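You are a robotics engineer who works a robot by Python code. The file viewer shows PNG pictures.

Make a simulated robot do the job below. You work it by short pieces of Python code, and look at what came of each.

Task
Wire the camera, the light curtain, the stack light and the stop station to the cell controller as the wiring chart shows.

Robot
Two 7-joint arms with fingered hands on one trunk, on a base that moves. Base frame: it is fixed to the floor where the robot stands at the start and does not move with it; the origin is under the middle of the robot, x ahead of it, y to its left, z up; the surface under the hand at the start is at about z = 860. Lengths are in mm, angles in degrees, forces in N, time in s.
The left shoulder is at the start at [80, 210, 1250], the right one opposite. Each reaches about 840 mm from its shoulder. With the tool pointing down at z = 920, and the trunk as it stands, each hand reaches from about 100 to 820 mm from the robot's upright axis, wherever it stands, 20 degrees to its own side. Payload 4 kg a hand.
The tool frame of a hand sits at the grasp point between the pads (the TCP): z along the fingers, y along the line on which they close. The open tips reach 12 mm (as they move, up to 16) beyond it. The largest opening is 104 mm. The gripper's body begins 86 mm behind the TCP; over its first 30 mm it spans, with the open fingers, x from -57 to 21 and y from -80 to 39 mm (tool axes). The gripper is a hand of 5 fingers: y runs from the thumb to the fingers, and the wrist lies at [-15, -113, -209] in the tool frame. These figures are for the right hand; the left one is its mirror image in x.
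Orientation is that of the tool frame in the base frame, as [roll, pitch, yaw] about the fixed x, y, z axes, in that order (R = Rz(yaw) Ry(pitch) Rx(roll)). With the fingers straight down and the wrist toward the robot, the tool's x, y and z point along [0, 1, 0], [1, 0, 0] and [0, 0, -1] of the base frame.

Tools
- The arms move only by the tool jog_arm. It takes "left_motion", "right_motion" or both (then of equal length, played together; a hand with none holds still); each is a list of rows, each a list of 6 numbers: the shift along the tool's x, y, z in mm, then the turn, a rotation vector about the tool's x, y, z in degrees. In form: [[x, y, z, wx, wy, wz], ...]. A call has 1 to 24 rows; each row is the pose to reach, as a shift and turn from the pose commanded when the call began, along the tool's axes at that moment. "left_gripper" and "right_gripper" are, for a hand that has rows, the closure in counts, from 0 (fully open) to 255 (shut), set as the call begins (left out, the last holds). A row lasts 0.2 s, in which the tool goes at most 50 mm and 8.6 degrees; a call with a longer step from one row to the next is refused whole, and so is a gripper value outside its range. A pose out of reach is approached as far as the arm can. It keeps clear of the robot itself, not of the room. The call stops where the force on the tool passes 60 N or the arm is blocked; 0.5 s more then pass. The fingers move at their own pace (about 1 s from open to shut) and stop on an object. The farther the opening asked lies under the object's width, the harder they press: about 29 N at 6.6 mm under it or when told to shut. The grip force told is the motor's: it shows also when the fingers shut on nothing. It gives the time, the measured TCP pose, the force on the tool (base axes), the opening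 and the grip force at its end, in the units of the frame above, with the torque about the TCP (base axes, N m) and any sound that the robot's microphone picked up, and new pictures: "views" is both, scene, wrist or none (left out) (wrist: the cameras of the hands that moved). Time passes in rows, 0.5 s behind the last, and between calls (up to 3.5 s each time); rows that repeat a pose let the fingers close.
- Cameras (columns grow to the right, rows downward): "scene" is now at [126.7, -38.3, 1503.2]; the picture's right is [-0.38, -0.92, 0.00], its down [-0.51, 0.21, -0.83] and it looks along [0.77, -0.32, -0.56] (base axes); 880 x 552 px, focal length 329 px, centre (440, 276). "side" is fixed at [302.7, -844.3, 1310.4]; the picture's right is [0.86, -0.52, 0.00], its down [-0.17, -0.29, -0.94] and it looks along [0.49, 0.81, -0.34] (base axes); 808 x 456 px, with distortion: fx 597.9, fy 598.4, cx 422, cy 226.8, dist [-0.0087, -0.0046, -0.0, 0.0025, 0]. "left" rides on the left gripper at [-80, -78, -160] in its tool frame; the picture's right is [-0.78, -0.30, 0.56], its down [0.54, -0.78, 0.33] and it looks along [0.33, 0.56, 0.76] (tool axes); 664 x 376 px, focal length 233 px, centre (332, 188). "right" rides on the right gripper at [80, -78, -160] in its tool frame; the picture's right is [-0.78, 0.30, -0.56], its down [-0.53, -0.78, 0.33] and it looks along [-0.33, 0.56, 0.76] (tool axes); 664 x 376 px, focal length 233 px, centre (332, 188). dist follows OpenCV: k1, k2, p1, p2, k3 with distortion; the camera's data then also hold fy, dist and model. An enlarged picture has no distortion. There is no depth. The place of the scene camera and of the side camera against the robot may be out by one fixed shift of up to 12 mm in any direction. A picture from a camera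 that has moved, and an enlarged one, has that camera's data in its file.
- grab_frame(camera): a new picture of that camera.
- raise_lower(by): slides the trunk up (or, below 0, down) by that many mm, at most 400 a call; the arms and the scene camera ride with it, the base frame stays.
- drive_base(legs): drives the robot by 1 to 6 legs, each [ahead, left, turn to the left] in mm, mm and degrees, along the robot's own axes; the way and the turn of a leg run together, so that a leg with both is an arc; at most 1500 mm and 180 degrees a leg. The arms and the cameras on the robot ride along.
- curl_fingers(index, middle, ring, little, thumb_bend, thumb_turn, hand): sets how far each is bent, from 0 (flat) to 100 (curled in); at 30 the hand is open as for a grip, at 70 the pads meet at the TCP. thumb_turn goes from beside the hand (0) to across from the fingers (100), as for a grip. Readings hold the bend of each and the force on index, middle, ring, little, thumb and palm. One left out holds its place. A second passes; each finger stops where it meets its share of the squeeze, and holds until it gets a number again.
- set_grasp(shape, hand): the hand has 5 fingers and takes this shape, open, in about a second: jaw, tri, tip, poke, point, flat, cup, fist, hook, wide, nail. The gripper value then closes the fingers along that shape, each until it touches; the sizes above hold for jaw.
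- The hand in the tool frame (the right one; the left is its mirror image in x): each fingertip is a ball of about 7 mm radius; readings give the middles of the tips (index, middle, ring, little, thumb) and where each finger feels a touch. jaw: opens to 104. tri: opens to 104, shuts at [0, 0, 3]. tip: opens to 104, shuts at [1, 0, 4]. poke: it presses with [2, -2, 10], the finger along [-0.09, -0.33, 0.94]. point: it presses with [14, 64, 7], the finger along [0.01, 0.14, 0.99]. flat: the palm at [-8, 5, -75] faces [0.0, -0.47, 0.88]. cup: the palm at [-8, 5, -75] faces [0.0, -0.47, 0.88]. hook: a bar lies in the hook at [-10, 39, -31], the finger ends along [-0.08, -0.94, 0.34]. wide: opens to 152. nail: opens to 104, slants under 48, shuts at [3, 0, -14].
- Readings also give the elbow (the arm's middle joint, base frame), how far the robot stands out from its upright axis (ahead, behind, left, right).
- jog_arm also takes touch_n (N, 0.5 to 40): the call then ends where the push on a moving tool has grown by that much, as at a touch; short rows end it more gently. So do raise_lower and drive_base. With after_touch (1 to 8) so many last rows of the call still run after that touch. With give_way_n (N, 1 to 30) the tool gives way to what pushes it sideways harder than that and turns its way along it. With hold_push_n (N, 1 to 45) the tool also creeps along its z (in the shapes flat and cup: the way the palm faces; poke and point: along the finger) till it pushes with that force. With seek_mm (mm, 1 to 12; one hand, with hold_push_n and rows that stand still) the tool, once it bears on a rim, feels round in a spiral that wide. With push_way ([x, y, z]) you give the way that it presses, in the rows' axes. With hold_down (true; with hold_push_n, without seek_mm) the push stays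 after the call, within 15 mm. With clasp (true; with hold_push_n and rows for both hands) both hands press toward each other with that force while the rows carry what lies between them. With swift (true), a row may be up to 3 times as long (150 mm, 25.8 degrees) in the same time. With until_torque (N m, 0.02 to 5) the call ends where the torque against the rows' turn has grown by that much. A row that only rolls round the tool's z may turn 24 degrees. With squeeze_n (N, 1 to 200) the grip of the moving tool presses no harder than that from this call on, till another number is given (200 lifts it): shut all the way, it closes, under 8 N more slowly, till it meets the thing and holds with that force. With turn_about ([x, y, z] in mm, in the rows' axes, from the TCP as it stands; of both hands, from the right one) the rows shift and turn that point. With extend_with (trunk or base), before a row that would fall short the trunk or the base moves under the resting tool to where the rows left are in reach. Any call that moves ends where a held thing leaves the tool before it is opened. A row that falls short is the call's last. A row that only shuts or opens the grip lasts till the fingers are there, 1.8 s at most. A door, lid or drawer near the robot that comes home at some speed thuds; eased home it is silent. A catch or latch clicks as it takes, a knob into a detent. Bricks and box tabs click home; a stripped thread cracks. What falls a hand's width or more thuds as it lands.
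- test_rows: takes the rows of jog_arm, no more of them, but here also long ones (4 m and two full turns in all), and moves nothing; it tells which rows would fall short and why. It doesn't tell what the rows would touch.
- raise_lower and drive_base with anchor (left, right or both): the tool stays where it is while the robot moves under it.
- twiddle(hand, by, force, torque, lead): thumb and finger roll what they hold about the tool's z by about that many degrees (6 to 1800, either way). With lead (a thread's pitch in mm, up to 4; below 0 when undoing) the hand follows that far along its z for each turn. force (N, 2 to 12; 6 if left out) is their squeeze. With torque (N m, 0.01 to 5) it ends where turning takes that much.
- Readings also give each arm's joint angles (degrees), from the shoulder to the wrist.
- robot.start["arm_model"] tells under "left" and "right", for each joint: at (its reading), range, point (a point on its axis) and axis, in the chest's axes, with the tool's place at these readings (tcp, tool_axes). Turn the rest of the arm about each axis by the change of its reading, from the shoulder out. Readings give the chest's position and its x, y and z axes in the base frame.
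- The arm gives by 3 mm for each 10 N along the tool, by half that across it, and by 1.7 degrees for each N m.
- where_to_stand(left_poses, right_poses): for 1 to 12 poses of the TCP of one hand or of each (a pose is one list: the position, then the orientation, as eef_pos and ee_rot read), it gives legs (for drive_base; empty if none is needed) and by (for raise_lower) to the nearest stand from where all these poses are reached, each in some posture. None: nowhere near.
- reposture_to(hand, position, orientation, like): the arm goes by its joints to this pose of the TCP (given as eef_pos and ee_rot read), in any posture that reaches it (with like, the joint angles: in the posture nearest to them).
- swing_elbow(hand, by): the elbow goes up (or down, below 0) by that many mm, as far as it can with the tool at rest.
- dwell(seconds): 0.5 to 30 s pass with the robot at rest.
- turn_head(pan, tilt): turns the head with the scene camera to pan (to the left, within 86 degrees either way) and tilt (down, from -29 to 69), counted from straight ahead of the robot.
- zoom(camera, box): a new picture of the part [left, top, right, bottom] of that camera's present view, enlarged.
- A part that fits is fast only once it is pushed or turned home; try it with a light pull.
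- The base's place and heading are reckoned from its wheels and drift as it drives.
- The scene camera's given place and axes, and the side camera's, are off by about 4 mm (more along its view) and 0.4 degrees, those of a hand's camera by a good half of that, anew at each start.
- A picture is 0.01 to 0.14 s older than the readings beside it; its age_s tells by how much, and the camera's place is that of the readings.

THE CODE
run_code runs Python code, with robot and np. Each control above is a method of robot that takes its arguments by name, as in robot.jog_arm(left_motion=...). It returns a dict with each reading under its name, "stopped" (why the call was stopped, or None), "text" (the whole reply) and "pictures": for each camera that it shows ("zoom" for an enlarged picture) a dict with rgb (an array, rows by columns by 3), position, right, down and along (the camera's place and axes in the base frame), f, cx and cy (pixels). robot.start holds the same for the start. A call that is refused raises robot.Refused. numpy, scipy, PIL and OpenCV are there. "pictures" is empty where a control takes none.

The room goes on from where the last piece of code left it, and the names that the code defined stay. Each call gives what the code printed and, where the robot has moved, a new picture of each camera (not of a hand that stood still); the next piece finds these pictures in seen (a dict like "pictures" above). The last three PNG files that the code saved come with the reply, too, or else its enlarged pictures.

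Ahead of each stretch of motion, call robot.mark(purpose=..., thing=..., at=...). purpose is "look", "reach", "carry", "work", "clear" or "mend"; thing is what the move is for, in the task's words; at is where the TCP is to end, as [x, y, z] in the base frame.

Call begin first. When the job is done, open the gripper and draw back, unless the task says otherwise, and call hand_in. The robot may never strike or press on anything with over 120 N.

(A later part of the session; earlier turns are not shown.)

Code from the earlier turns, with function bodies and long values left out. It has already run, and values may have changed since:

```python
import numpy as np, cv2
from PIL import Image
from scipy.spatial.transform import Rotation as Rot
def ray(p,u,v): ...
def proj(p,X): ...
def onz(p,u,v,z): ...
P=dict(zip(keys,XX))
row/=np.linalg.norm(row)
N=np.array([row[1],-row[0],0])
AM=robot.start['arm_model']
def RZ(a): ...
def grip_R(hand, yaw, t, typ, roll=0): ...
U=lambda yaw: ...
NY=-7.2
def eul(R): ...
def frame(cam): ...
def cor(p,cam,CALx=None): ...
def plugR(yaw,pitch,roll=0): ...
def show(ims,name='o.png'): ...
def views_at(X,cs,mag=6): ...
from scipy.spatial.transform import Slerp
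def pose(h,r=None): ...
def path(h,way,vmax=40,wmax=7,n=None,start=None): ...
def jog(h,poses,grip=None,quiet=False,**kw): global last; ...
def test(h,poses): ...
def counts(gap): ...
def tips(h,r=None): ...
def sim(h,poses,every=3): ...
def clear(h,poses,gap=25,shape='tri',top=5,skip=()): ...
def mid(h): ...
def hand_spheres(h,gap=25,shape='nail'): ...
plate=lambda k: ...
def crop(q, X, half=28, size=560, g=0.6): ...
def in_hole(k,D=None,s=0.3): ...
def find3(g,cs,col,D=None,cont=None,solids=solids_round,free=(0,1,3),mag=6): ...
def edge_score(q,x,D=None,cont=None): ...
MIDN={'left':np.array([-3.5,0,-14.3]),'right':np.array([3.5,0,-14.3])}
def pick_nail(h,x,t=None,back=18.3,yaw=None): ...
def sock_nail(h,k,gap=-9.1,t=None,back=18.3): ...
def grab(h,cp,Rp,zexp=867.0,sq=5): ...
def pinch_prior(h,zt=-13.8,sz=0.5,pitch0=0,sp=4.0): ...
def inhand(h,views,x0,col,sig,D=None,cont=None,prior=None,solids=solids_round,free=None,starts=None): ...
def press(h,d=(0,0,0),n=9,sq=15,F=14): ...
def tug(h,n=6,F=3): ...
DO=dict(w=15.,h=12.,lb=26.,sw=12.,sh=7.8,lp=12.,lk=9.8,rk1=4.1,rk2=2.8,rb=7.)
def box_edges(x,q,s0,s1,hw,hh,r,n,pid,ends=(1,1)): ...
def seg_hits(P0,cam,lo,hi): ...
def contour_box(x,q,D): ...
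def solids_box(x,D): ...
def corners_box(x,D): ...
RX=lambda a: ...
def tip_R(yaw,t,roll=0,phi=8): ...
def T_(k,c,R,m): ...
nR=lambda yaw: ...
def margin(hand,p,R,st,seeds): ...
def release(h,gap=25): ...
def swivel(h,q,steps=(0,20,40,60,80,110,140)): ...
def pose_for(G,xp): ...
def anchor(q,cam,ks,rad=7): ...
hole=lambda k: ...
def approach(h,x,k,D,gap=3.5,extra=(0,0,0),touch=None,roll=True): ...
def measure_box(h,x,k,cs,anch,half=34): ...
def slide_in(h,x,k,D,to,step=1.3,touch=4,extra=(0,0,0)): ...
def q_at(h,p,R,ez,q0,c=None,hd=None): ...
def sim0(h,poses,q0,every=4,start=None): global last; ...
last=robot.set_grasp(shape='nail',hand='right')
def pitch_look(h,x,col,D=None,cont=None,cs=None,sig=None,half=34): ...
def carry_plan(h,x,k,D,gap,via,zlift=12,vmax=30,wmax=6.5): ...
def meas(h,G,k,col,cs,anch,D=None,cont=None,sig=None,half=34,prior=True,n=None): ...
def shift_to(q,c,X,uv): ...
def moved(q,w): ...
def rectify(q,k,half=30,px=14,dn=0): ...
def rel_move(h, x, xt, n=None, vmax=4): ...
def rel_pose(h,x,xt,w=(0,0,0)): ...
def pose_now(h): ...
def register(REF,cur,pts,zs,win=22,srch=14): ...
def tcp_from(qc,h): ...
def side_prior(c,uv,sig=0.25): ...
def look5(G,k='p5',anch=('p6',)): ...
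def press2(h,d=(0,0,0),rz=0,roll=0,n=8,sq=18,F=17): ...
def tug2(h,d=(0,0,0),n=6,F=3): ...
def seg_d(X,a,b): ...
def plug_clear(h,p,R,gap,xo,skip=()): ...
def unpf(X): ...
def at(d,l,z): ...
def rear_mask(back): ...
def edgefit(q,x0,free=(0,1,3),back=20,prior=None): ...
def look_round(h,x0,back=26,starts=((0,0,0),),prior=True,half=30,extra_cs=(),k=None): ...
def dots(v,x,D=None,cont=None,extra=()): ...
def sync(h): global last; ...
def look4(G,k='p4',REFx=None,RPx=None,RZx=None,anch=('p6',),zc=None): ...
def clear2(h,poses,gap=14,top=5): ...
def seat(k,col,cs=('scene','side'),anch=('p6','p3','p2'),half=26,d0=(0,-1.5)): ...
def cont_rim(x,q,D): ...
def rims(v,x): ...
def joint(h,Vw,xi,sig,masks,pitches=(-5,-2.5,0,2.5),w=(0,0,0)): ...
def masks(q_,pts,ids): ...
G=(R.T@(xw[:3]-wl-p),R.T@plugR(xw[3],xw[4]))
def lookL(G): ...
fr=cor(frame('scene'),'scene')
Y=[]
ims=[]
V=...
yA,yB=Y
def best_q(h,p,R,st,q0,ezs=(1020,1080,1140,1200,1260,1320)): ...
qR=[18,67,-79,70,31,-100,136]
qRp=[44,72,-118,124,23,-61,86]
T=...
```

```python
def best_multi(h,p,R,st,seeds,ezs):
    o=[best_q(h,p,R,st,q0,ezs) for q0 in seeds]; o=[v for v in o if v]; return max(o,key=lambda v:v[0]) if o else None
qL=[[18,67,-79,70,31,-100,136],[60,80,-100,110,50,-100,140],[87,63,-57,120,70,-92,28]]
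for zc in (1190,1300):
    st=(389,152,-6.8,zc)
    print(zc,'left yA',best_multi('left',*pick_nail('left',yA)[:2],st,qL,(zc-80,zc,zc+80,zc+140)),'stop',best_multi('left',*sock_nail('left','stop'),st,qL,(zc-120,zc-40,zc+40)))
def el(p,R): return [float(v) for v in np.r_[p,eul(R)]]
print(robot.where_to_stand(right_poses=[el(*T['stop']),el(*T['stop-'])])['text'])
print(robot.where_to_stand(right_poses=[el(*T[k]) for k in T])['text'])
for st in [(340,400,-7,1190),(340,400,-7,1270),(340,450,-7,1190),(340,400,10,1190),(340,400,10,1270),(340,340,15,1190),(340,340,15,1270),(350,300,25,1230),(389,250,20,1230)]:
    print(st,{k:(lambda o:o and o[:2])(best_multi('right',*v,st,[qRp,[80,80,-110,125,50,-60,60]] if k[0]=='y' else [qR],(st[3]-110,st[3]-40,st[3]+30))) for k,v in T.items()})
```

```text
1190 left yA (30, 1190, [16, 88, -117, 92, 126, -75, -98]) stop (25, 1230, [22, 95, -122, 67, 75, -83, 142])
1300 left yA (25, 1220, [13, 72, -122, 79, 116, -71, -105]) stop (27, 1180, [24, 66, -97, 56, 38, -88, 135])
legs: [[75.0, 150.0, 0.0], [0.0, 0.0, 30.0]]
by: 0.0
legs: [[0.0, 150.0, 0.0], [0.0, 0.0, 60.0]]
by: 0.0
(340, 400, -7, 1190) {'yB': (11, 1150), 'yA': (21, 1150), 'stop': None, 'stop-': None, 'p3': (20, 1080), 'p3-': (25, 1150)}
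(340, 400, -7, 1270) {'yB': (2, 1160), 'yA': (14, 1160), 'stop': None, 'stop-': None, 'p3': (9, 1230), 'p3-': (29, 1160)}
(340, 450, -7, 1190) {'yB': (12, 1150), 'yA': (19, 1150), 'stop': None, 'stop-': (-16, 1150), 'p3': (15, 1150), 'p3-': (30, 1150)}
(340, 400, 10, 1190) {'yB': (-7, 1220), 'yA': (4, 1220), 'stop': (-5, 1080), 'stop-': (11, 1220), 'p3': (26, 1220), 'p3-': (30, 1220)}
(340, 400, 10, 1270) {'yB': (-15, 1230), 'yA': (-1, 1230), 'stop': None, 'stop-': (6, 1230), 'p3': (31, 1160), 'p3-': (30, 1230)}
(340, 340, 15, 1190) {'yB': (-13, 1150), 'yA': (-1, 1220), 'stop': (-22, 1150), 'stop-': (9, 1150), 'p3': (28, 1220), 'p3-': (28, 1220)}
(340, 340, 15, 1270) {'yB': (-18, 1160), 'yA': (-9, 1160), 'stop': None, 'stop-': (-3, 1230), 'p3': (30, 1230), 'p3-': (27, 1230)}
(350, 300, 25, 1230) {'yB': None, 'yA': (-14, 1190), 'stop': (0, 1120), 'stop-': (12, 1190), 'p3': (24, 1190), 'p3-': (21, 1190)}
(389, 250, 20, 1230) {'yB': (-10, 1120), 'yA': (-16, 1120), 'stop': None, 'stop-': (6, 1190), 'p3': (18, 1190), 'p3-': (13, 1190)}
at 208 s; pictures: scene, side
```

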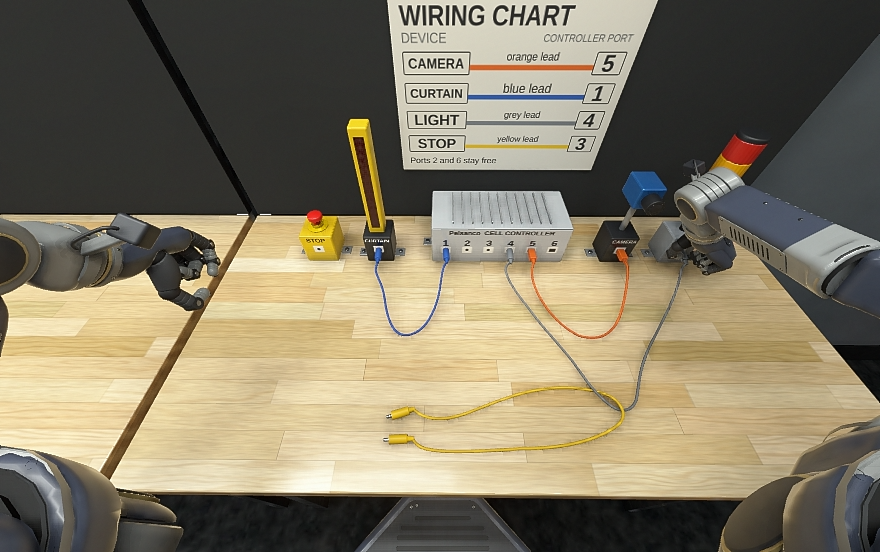

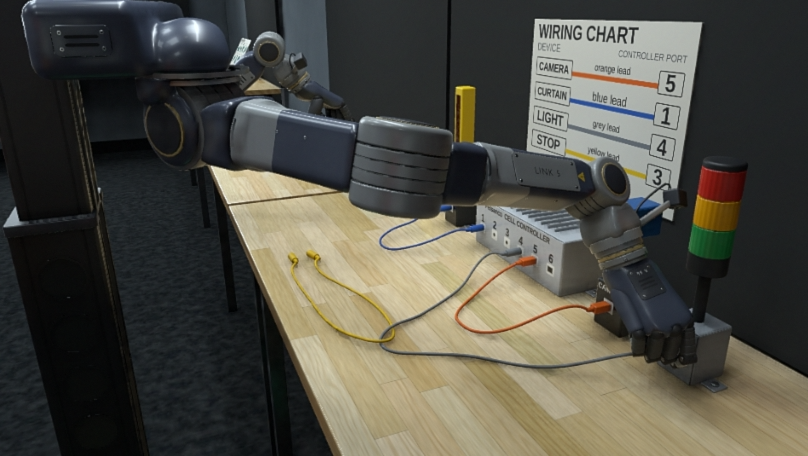

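```python
W0=-2.3*N+1.0*row+np.r_[0,0,-0.2]
p,R=pose('right')
rel=[(p+1.0*N-1.5*row,R)]*2+[(p+[0,0,5]-1.5*row,R),(p+[0,0,13]-5*N-1.5*row,R),(p+[0,0,21]-18*N-1.5*row,R),(p+[0,0,26]-38*N-1*row,R)]
R5=grip_R('right',NY,12,'I',14); m5=P['p5']-35*N; p5p=m5-W0-R5@MIDN['right']
sl=Slerp([0,1],Rot.from_matrix([R,R5]))
way=[(at(-105,-395,915),sl(0.1).as_matrix()),(at(-135,-290,918),RZ(6)@sl(0.4).as_matrix()),(at(-110,-150,916),RZ(8)@sl(0.8).as_matrix()),(p5p+[0,0,16],R5)]
ps=path('right',way,vmax=36,wmax=6,start=rel[-1]); print(len(ps))
clear2('right',[(a+W0,b) for a,b in rel+ps],20); clear('right',[(p5p+W0+d*N,R5) for d in(0,3)],15,'nail',top=3); sim('right',rel+ps+[(p5p,R5)],4)
x4s=np.r_[P['p4'],NY,0]
for g in(15,6): print(plug_clear('right',p5p+W0+2*N,R5,g,x4s),plug_clear('right',p5p+W0,R5,g,np.r_[P['p5']-N,NY,0]))
```

```text
14
clear2: [(13.4, 0, 'tower', 'camera'), (19.8, 0, 'lens', 'wrist'), (22.3, 0, 'lbox', 'middle'), (22.3, 0, 'tower', 'palm'), (23.3, 0, 'lens', 'flange')]
clear: [(21.6, 1, 'ctrl', 'thumb'), (23.1, 1, 'ctrl', 'index'), (29.4, 1, 'bench', 'indextip')]
0 [  53.   86. -103.   58.   59.  -74.  116.] err 0.0 elbow [ 578. -335. 1166.] wrist [ 871. -321. 1097.]
4 [  57.   89. -102.   65.   59.  -77.  117.] err 0.0 elbow [ 558. -344. 1179.] wrist [ 852. -319. 1118.]
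8 [  70.   91. -103.   88.   59.  -80.  124.] err 0.0 elbow [ 494. -363. 1192.] wrist [ 778. -289. 1127.]
12 [  63.   91. -101.  105.   60.  -89.  137.] err 0.0 elbow [ 528. -355. 1190.] wrist [ 757. -168. 1135.]
16 [ 39.  87. -98.  93.  64. -96. 147.] err 0.0 elbow [ 640. -294. 1171.] wrist [ 824.  -60. 1134.]
20 [ 27.  84. -98.  76.  64. -93. 146.] err 0.0 elbow [ 681. -249. 1154.] wrist [ 886.  -34. 1109.]
[('thumb', 3.3), ('thumbtip', 18.5), ('middle', 40.6)] [('thumbtip', 2.6), ('indextip', 3.0), ('middle', 4.0)]
[('thumb', 5.3), ('thumbtip', 22.7), ('middle', 40.6)] [('thumbtip', -1.3), ('indextip', -0.8), ('middle', 4.0)]
at 208 s; pictures: none, as the robot has not moved
```

```python
robot.mark(purpose='clear',thing='grey plug in the stack light',at=[float(v) for v in rel[-1][0]])
jog('right',rel,grip=counts(20),quiet=True)
ps=path('right',way,vmax=36,wmax=6)
robot.mark(purpose='reach',thing='orange plug in port 5 (stands 1 mm proud)',at=[float(v) for v in p5p])
jog('right',ps,grip=counts(15)); sync('right')
i1,_=seat('light','grey',cs=('scene','side'),anch=('p6','p2'))
V=views_at(P['p5']-28*N,['right','side']); xo=np.r_[P['p5']-1.0*N,NY,0,0]
x,Vs=inhand('right',V[:1],xo-np.r_[W0,0,0,0],'orange',[0.02],D=DO,cont=contour_box,free=[0,1,3]); print('offset',np.round([(xo-x)[:3]@N,(xo-x)[:3]@row],1))
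show(i1+[dots(crop(V[0],x[:3]-22*N,half=30,size=520,g=0.7),x,D=DO,cont=contour_box)])
print('mid vs p5 plug',np.round([(mid('right')-x[:3])@v for v in(N,row,np.r_[0,0,1])],1))
```

```text
right t 213.0 stop None pos [937.6, -101.1, 900.9] rot [-165.6, -11.9, -10.1] F [-0.4, 0.3, 0.9] T [-0.03, -0.01, 0.0] gap 14.7 grip 0.1
   q [27.5, 85.6, -95.9, 77.0, 64.4, -94.9, 146.1] elbow [677.6, -251.0, 1158.9] tips [2.9, 14.1, -12.8] [1.5, -15.2, -14.5] ff [0.0, 0.0, 0.1, 0.0, 0.0, 0.0] chest [391.8, 151.5, 1179.6]
   > right joints allow a turn about the tool's z of: [50.0, -350.0]
anchor scene ['p2'] [-0.03 -0.07 -0.01 -0.01  0.01 -0.02] [0. 0.]
anchor side ['p6'] [ 0.03 -0.03  0.01 -0.   -0.01 -0.02] [ 0. -0.]
light grey gap 0.94 yaw -0.7 pitch 2.0 score 4.2 sd [0.15 0.17 0.19]
fit [ 969.8 -110.   900.4   -7.3    0.     0. ] score 3.53 shift [[-0.0, 0.0]] sd [ 0.08  0.09 33.33  0.29 33.33 33.33]
offset [-2.2  0.8]
mid vs p5 plug [-34.7   1.2  14.3]
at 213 s; pictures: scene, right, side, o.png
```

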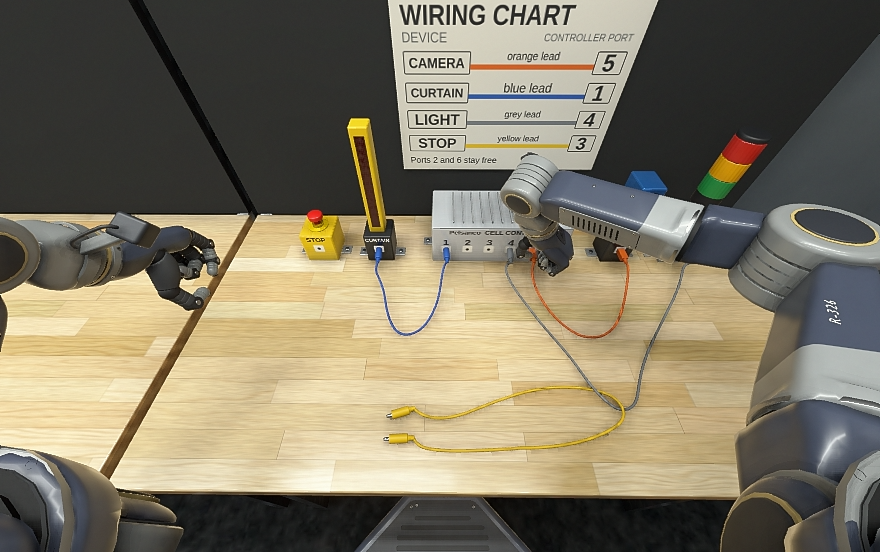

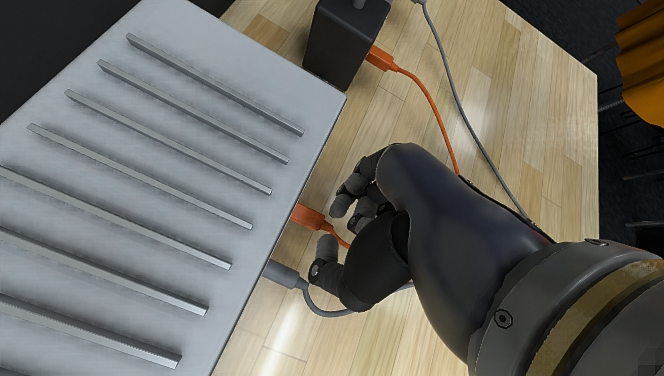

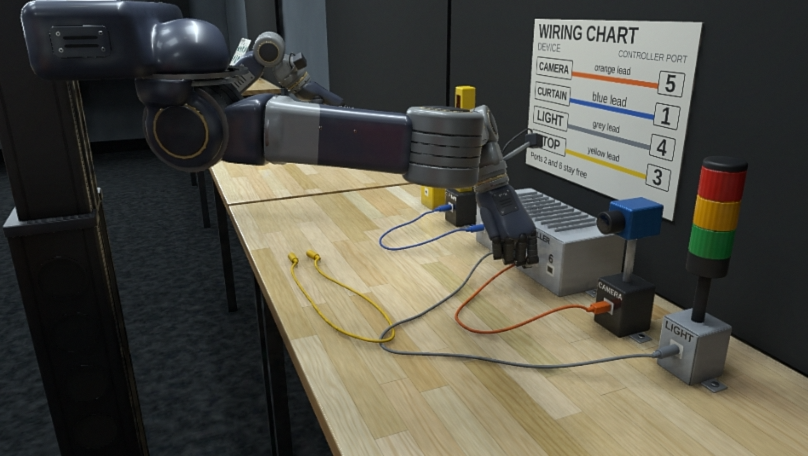

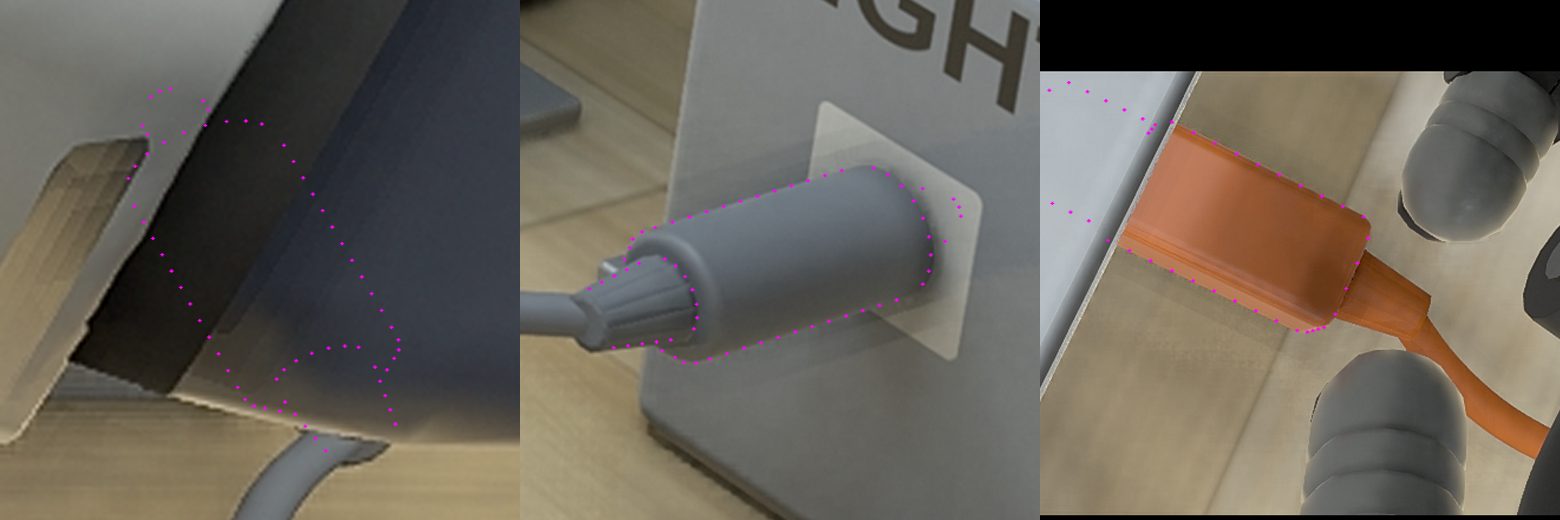

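```python
p,R=pose('right'); d=0.3*N-1.2*row+np.r_[0,0,-14.0]
jog('right',[(p+d*np.array([min(1,2*f),min(1,2*f),f]),R) for f in(0.25,0.55,0.8,0.95,1)],touch_n=2.5); sync('right')
V=views_at(P['p5']-28*N,['right','side'])
x,Vs=inhand('right',V[:1],x,'orange',[0.02],D=DO,cont=contour_box,free=[0,1,3])
print('mid vs p5 plug',np.round([(mid('right')-x[:3])@v for v in(N,row,np.r_[0,0,1])],1))
qs=anchor(V[1],'side',['p6'])
show([dots(crop(V[0],x[:3]-22*N,half=30,size=600,g=0.7),x,D=DO,cont=contour_box),dots(crop(qs,xo[:3]-26*N,half=34,size=600,g=0.6),xo,D=DO,cont=contour_box)])
```

```text
right t 214.5 stop None pos [936.2, -104.8, 885.6] rot [-165.6, -11.9, -10.1] F [-0.3, -0.5, -0.2] T [-0.03, -0.01, -0.04] gap 14.7 grip 0.0
   q [27.7, 83.9, -96.8, 76.5, 62.9, -93.6, 146.3] elbow [681.4, -253.1, 1151.9] tips [2.9, 14.1, -12.8] [1.5, -15.2, -14.5] ff [0.0, 0.0, 0.0, 0.0, 0.0, 0.0] chest [391.8, 151.5, 1179.6]
   > right joints allow a turn about the tool's z of: [50.0, -360.0]
fit [ 969.1 -109.8  900.4   -7.4    0.     0. ] score 3.63 shift [[-0.0, 0.0]] sd [ 0.09  0.09 33.33  0.28 33.33 33.33]
mid vs p5 plug [-34.8  -1.1  -1. ]
anchor side ['p6'] [ 0.03 -0.03  0.01 -0.   -0.01 -0.02] [ 0. -0.]
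at 215 s; pictures: scene, right, side, o.png
```

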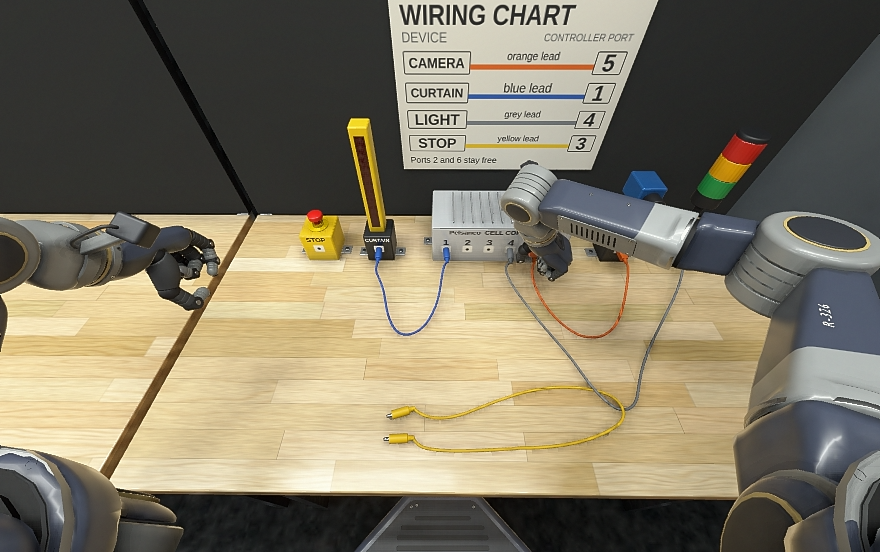

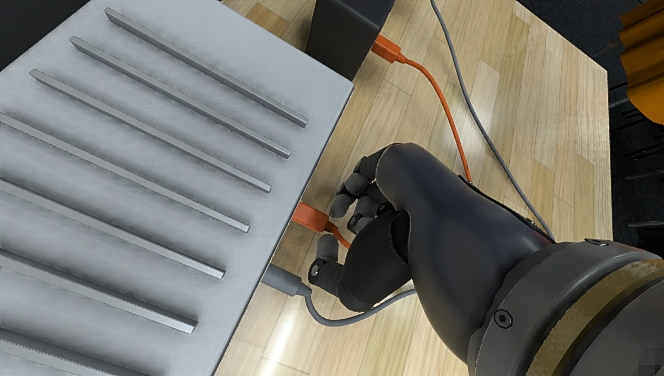

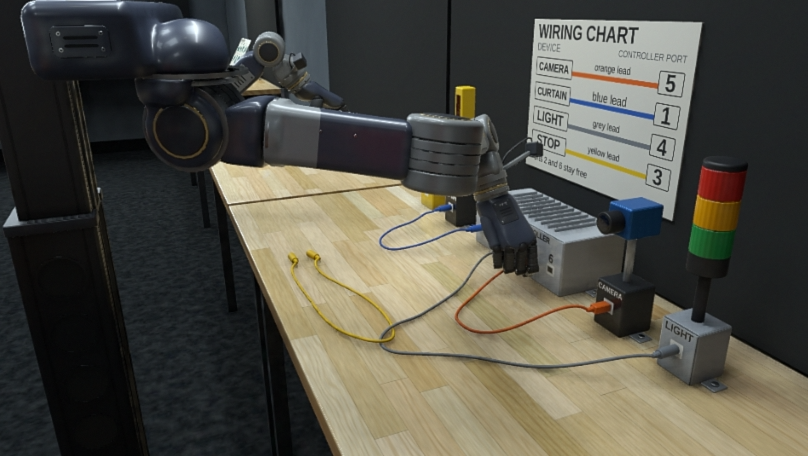

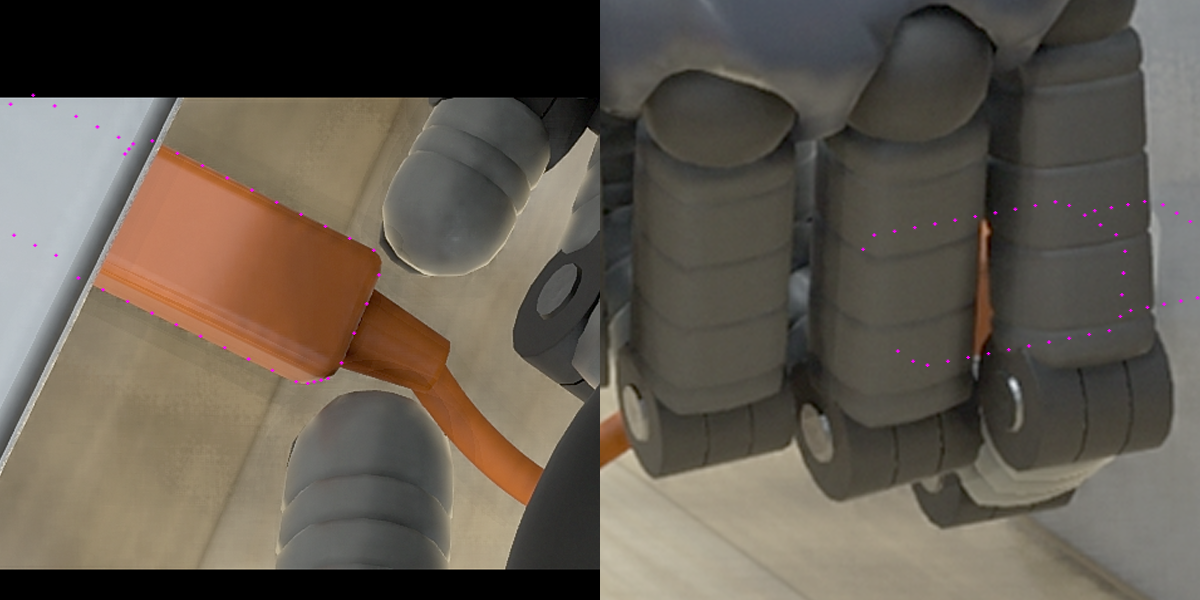

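```python
robot.mark(purpose='work',thing='orange plug in port 5 (push fully home)',at=[float(v) for v in pose('right')[0]+2*N])
r=press2('right',d=2.2*row+np.r_[0,0,1.2],rz=2,n=9,sq=10,F=14); sync('right')
V=views_at(P['p5']-28*N,['right','side'])
x,Vs=inhand('right',V[:1],x,'orange',[0.02],D=DO,cont=contour_box,free=[0,1,3])
print('mid vs p5 plug',np.round([(mid('right')-x[:3])@v for v in(N,row,np.r_[0,0,1])],1))
qs=anchor(V[1],'side',['p6'])
show([dots(crop(V[0],x[:3]-22*N,half=30,size=600,g=0.7),x,D=DO,cont=contour_box),dots(crop(qs,xo[:3]-26*N,half=34,size=600,g=0.6),xo,D=DO,cont=contour_box)])
```

```text
right t 216.8 stop None pos [937.9, -103.7, 886.1] rot [-165.4, -10.9, -12.3] F [-14.5, -1.2, 0.0] T [-0.01, -0.06, -0.1] gap 3.0 grip 10.4
   q [26.3, 83.6, -96.0, 73.8, 63.8, -94.7, 146.4] elbow [681.6, -246.5, 1147.1] tips [4.0, 7.9, -13.8] [1.3, -10.2, -15.4] ff [15.7, 0.0, 0.0, 0.0, 5.8, 0.1] chest [387.6, 152.3, 1180.5]
   > left_mean force: [0.02, 0.18, -0.11]
   > right_mean force: [-11.51, 0.5, -0.23]
   > right_touch: [[7.0, 3.4, -9.3], -, -, -, [3.3, -5.2, -13.1]]
   > right joints allow a turn about the tool's z of: [50.0, -360.0]
advance [2.4 0.3 0.1]
fit [ 971.  -108.3  900.4   -7.8    0.     0. ] score 3.18 shift [[-0.0, 0.0]] sd [ 0.08  0.1  33.33  0.32 33.33 33.33]
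mid vs p5 plug [-34.1  -0.1   1.1]
anchor side ['p6'] [ 0.03 -0.03  0.01 -0.   -0.01 -0.02] [ 0. -0.]
at 217 s; pictures: scene, right, side, o.png
```

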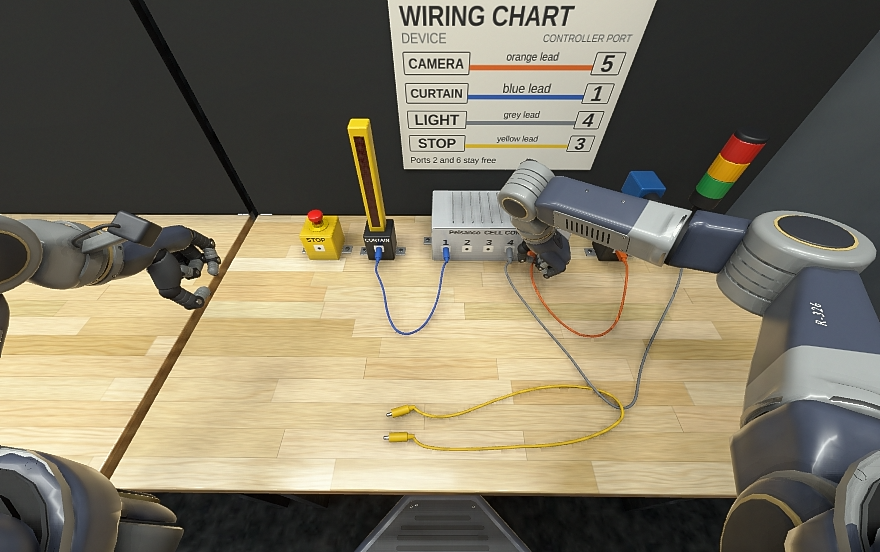

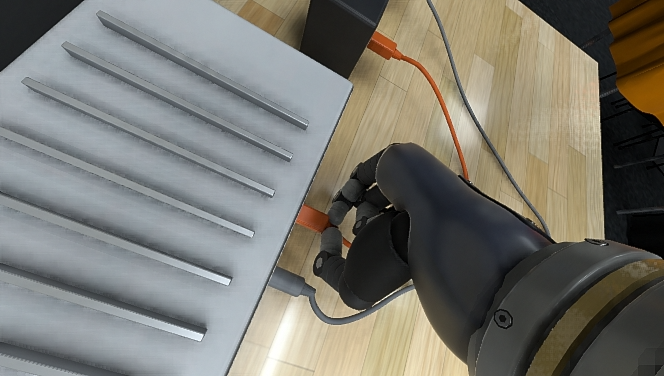

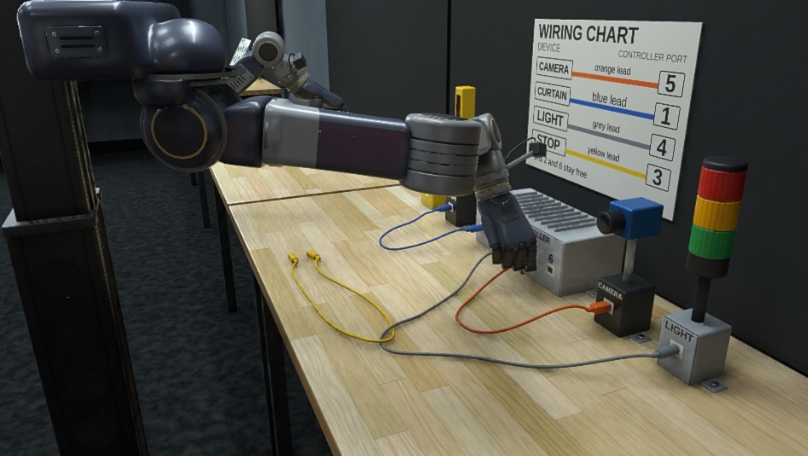

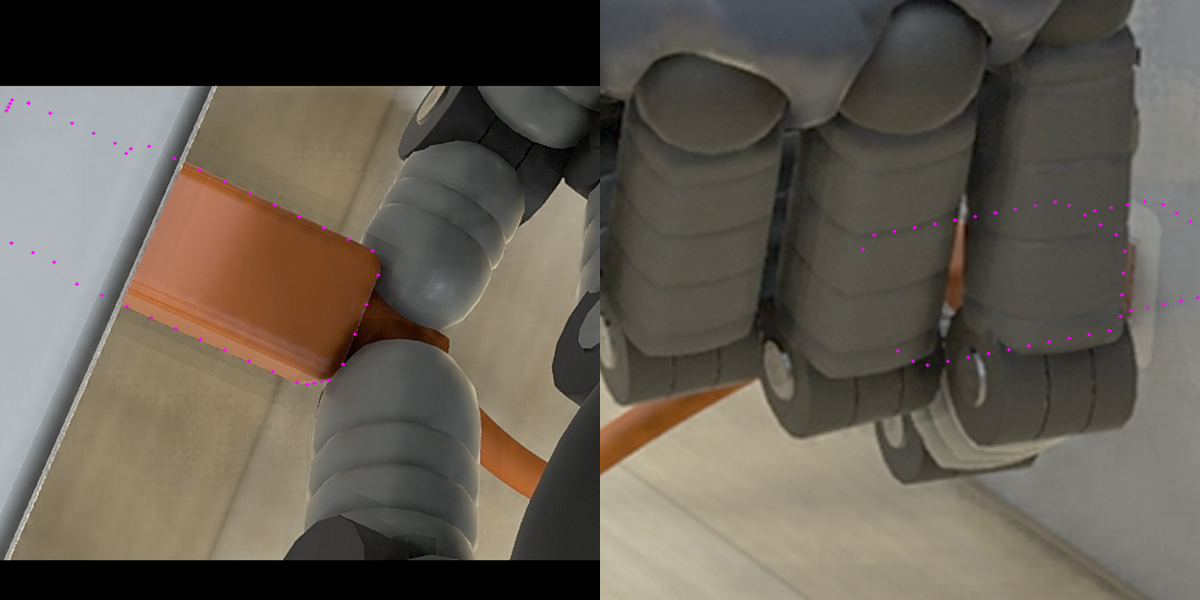

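```python
p,R=pose('right')
rel=[(p-2.0*N-0.6*row,R),(p-3*N-0.8*row,R),(p+[0,0,6]-3.5*N-1*row,R),(p+[0,0,15]-7*N-1*row,R),(p+[0,0,26]-18*N,R)]
pp,Rp,cp=pick_nail('right',yB,t=10,back=18.5); sl=Slerp([0,1],Rot.from_matrix([R,Rp]))
way=[(np.r_[850,-50,925],sl(0.25).as_matrix()),(np.r_[730,90,925],sl(0.7).as_matrix()),(pp+[8,-12,40],sl(0.98).as_matrix()),(pp+[0,0,20],Rp)]
ps=path('right',way,vmax=42,wmax=7.5,start=rel[-1]); print(len(ps))
sim('right',rel+ps+[(pp-[10,0,0],Rp)],4); test('right',(rel+ps)[3:]+[(pp-[12,0,2],Rp)])
```

```text
16
0 [ 26.  83. -96.  73.  64. -94. 146.] err 0.0 elbow [ 679. -244. 1149.] wrist [ 891.  -34. 1111.]
4 [ 28.  86. -94.  78.  66. -98. 148.] err 0.0 elbow [ 673. -253. 1161.] wrist [ 875.  -31. 1137.]
8 [ 33.  88. -96. 100.  62. -97. 145.] err 0.0 elbow [ 658. -271. 1174.] wrist [ 786.   -1. 1143.]
12 [  25.   89. -101.  119.   55.  -97.  144.] err 0.0 elbow [ 682. -241. 1182.] wrist [ 674.   56. 1136.]
16 [   4.   88. -105.  128.   49. -100.  145.] err 0.0 elbow [ 730. -140. 1178.] wrist [ 572.  111. 1125.]
20 [ -14.   82. -115.  124.   39.  -98.  145.] err 0.0 elbow [ 737.  -47. 1150.] wrist [ 518.  145. 1076.]
21 [ -16.   79. -118.  122.   36.  -98.  148.] err 0.0 elbow [ 734.  -36. 1136.] wrist [ 508.  145. 1056.]
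every row is in reach
right fingertips at the last pose, as now bent (base frame): [[636.0, 187.0, 863.0], [623.0, 168.0, 905.0], [619.0, 151.0, 908.0], [618.0, 138.0, 911.0], [618.0, 186.0, 865.0]]
at 217 s; pictures: scene, side
```

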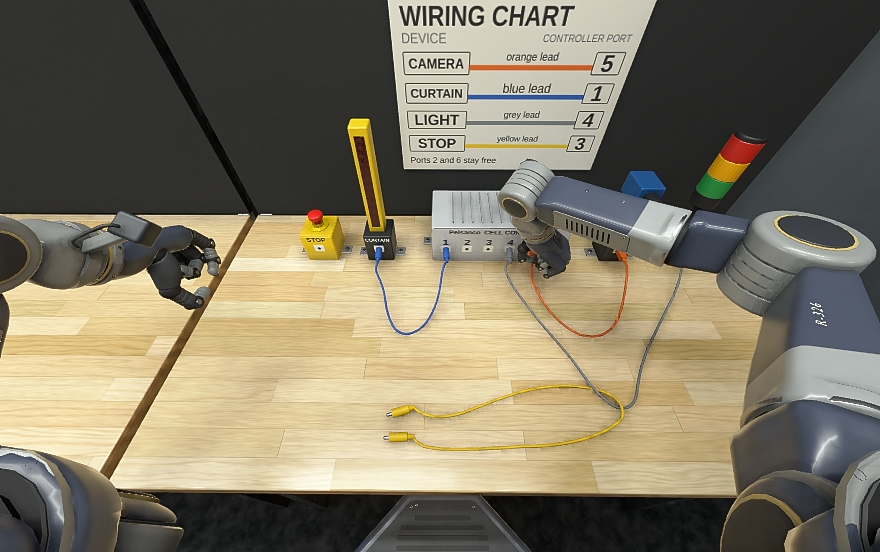

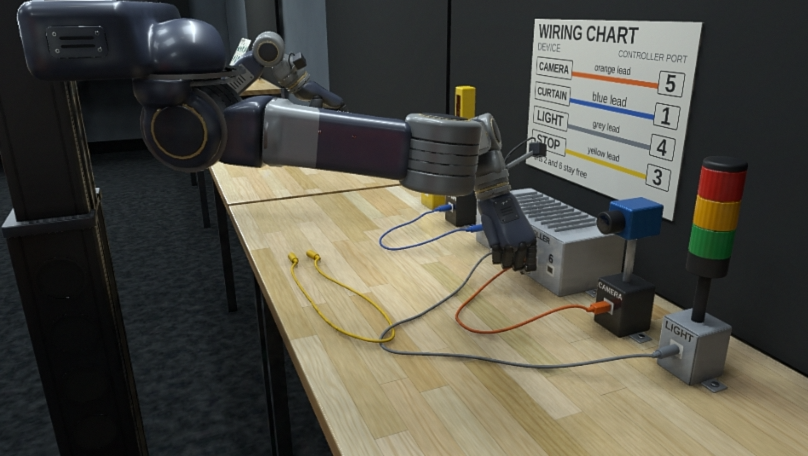

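```python
robot.mark(purpose='clear',thing='orange plug in port 5',at=[float(v) for v in rel[-1][0]])
jog('right',rel,grip=counts(19),quiet=True)
ps=path('right',way,vmax=42,wmax=7.5)
robot.mark(purpose='reach',thing='yellow plug (near one)',at=[float(v) for v in pp])
jog('right',ps,grip=counts(22)); sync('right')
i1,_=seat('light','grey',cs=('scene','side'),anch=('p6',)); i2,_=seat('p5','orange',anch=('p6',)); i3,_=seat('p4','grey',anch=('p6','p3'))
Image.fromarray(np.vstack([np.hstack([i1[0],i2[0],i3[0]]),np.hstack([i1[1],i2[1],i3[1]])])).save('a.png')
xa,V=find3(yA,['right'],'yellow'); ima=np.array(Image.open('o.png'))
xb,V=find3(yB,['right'],'yellow'); show([ima,np.array(Image.open('o.png'))])
```

```text
right t 222.0 stop None pos [632.6, 189.8, 872.0] rot [179.9, -10.0, 85.8] F [0.9, 1.3, 0.4] T [0.0, -0.02, 0.03] gap 21.9 grip 0.0
   q [-15.7, 81.7, -114.8, 123.6, 39.2, -99.4, 146.4] elbow [742.0, -40.5, 1146.8] tips [1.6, 18.8, -13.2] [2.4, -19.0, -14.6] ff [0.0, 0.0, 0.0, 0.1, 0.0, 0.1] chest [390.1, 152.0, 1182.7]
   > right joints allow a turn about the tool's z of: [40.0, -320.0]
anchor scene [] [0. 0. 0. 0. 0. 0.] []
anchor side ['p6'] [ 0.03 -0.03  0.   -0.   -0.   -0.02] [0. 0.]
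light grey gap 0.15 yaw -1.1 pitch 2.1 score 5.8 sd [0.13 0.14 0.14]
anchor scene [] [0. 0. 0. 0. 0. 0.] []
anchor side ['p6'] [ 0.03 -0.03  0.   -0.   -0.   -0.02] [0. 0.]
p5 orange gap -0.34 yaw -0.0 pitch 0.4 score 6.9 sd [0.23 0.15 0.14]
anchor scene ['p3'] [-0.04 -0.06 -0.02 -0.01  0.01 -0.01] [0. 0.]
anchor side ['p6', 'p3'] [ 0.05  0.17  0.02 -0.01 -0.01 -0.02] [-0.  -0.   0.1  0.1]
p4 grey gap 0.17 yaw -2.1 pitch 1.9 score 5.8 sd [0.16 0.13 0.14]
right [669.5 202.7 866.8  99.2   0. ] 3.9
right [634.8 207.5 866.8  85.9   0. ] 5.2
at 222 s; pictures: scene, right, side, a.png, o.png
```

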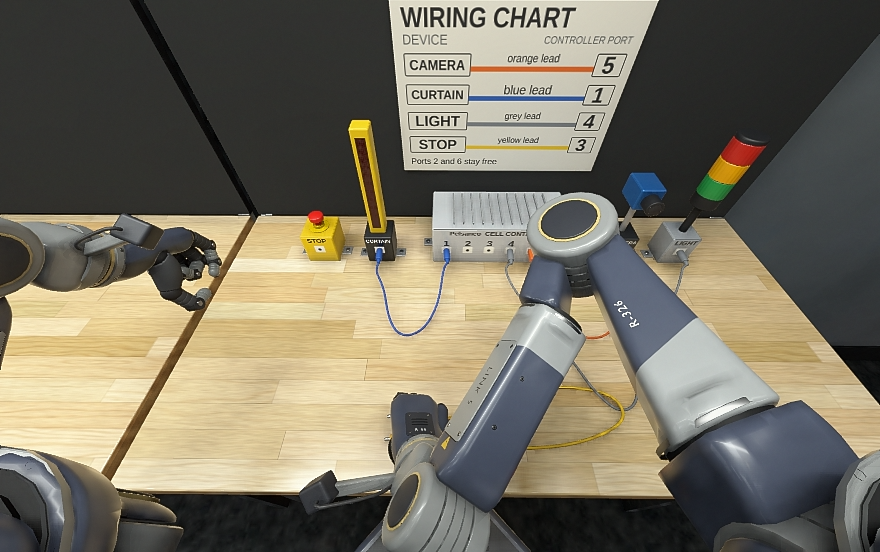

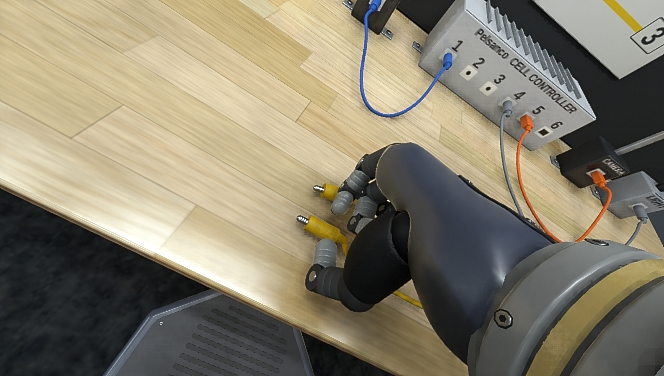

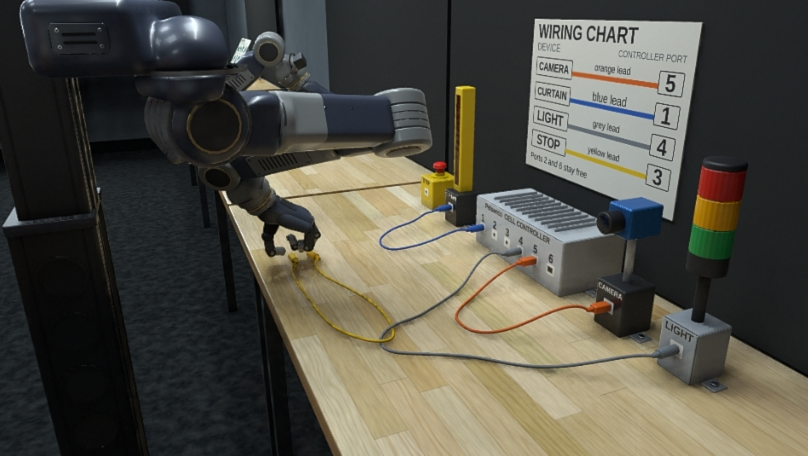

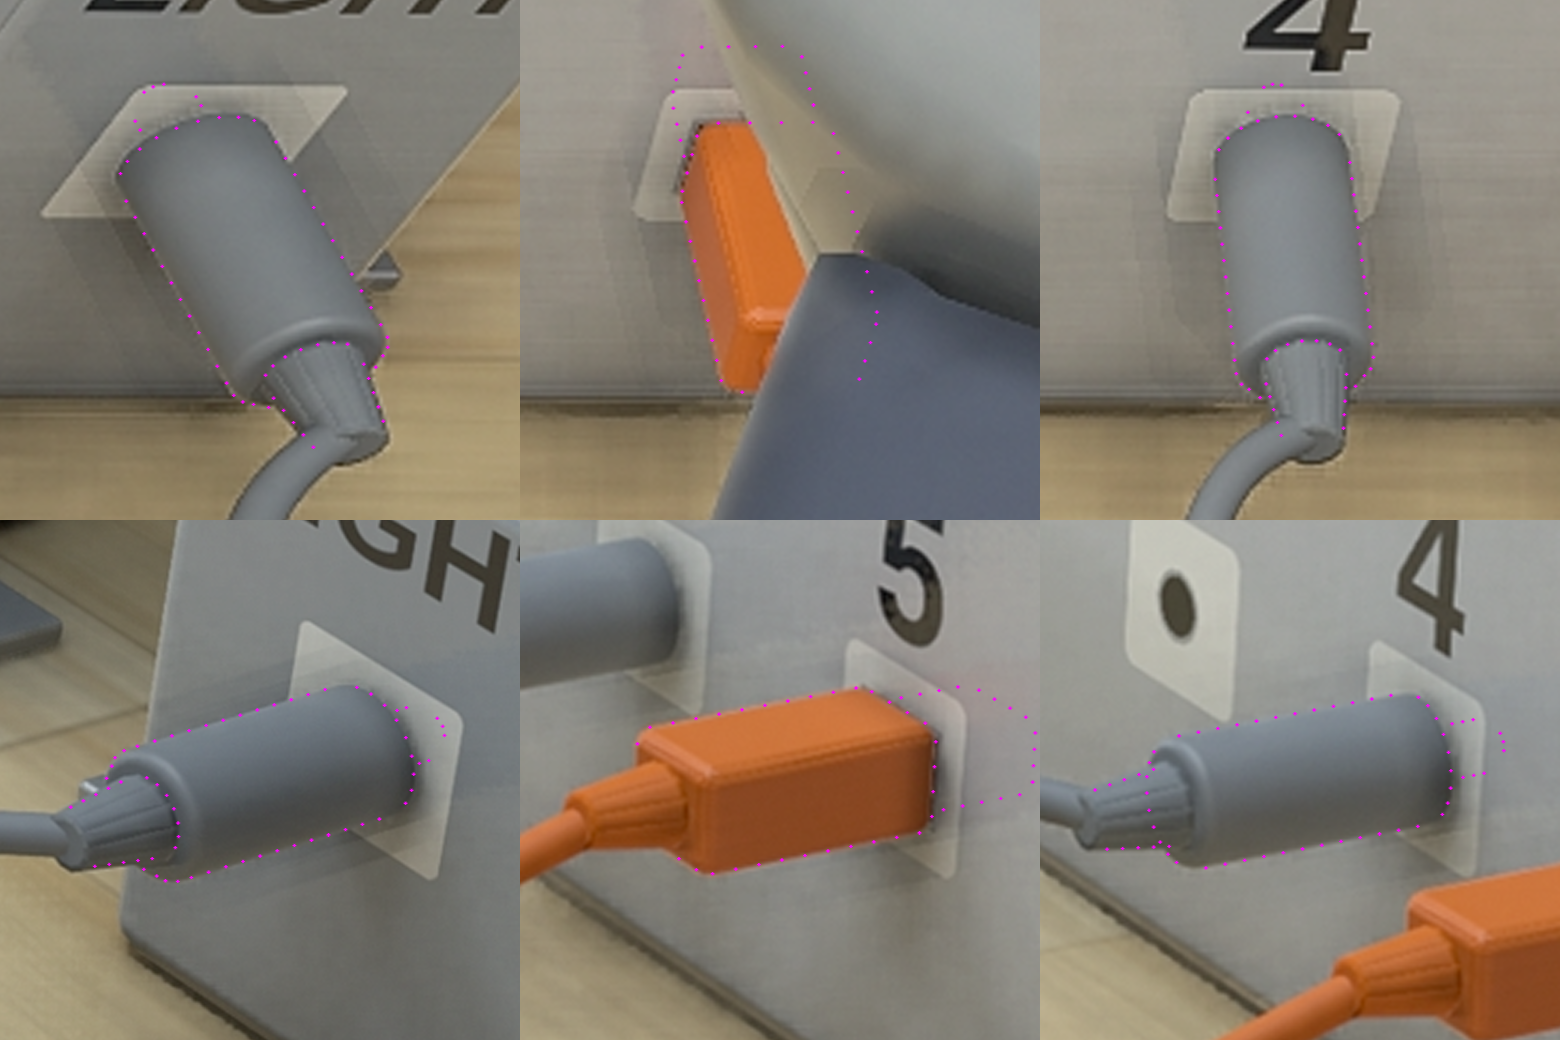

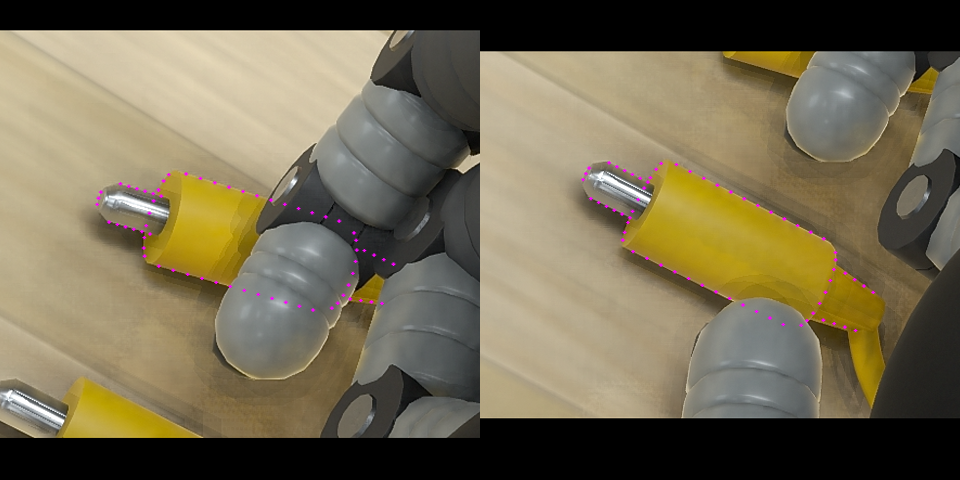

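```python
yA1,yB1=xa[0],xb[0]
Va_=views_at(yA1[:3]-12*U(yA1[3]),['right'])[0]; cr=crop(Va_,yA1[:3]-12*U(yA1[3]),half=34,size=480,g=0.8)
p,R=pose('right'); o,d=ray(cr,286,187)
for xt_ in(9,10.5,12):
    ot,dt=R.T@(o-p),R.T@d; print(np.round(ot+dt*(xt_-ot[0])/dt[0],1))
qs=views_at(mid('right'),['side'])[0]; c=crop(qs,mid('right'),half=60,size=900,g=0.6)
im=dots(c,yA1); nm,C,rr=hand_spheres('right',23.8,'nail')
for n_,c_,r_ in zip(nm,p+C@R.T,rr):
    if n_.startswith(('index','thumb','middle')):
        u=proj(c,c_); cv2.circle(im,(int(u[0]),int(u[1])),int(r_*7.5),(0,255,0),1)
Image.fromarray(im[100:750]).save('a.png')
```

```text
[  9.   35.3 -17.1]
[ 10.5  32.9 -20.1]
[ 12.   30.5 -23.2]
at 222 s; pictures: a.png
```

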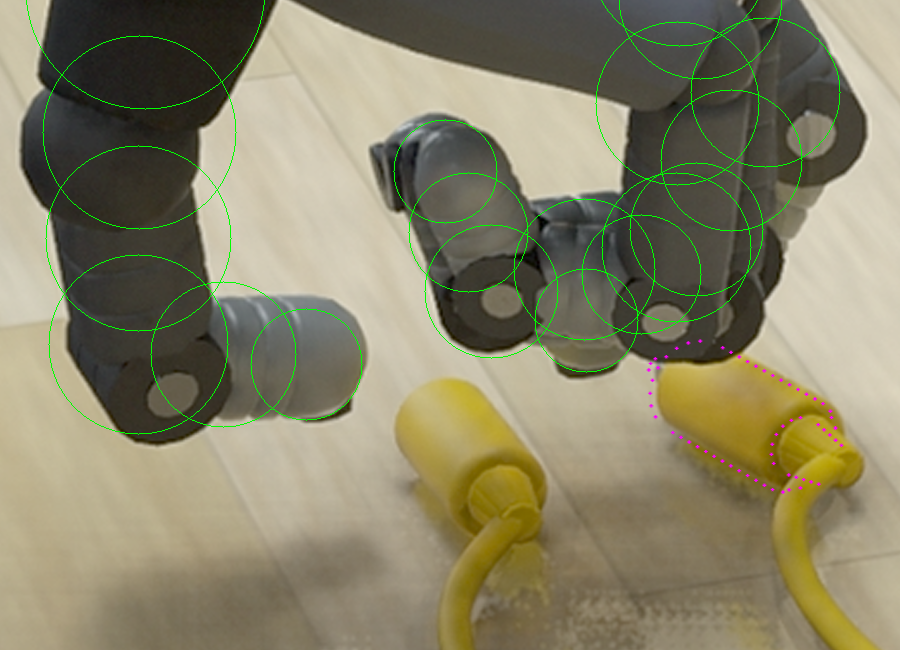

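```python
pp,Rp,cp=pick_nail('right',yB1,t=10,back=18.5); l=U(yB1[3]+90)
p,R=pose('right'); m=mid('right'); off=R.T@(m-p); print(np.round(m-cp,1))
ps=[(np.r_[cp[:2]+s*l[:2],867.8+h_]-Rp@off,Rp) for s,h_ in((0.8,15),(1.8,11),(3,7.8),(4.6,6),(6.3,4.8),(8,3.6),(9,2.4),(9,1.4),(9,0.5),(9,-0.4),(9,-1.3),(9,-2.2),(9,-3.0))]
jog('right',ps,grip=counts(18),touch_n=2.5); sync('right'); print(np.round(tips('right')[[0,4]],1))
xg=yB1.copy(); xg[:3]+=6*l
xb,V=find3(xg,['right'],'yellow'); x=xb[0]
print([np.round(plugR(*x[3:]).T@(t_-x[:3]),1).tolist() for t_ in tips('right')[[0,4]]])
qs=views_at(mid('right'),['side'])[0]; show([np.array(Image.open('o.png')),crop(qs,mid('right'),half=55,size=480,g=0.6)['rgb']])
```

```text
[-1.8  1.  17.8]
right t 224.9 stop None pos [626.3, 187.0, 853.8] rot [179.9, -10.0, 86.4] F [-0.2, -0.2, 1.3] T [-0.03, 0.0, -0.01] gap 19.1 grip 0.0
   q [-16.9, 79.6, -118.4, 122.7, 36.2, -98.5, 148.7] elbow [738.0, -32.0, 1137.1] tips [3.1, 17.1, -13.3] [2.6, -17.2, -15.1] ff [0.6, 0.1, 0.0, 0.0, 0.9, 0.0] chest [390.6, 152.7, 1181.4]
   > right_touch: [[1.6, 16.3, -7.7], -, -, -, [-1.8, -18.6, -8.1]]
   > right joints allow a turn about the tool's z of: [40.0, -360.0]
[[642.1 187.6 865.8]
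 [607.8 189.  867.5]]
right [628.5 207.1 866.8  87.7   0. ] 5.5
[[-19.0, -14.3, -1.0], [-18.9, 20.0, 0.7]]
at 225 s; pictures: scene, right, side, o.png
```

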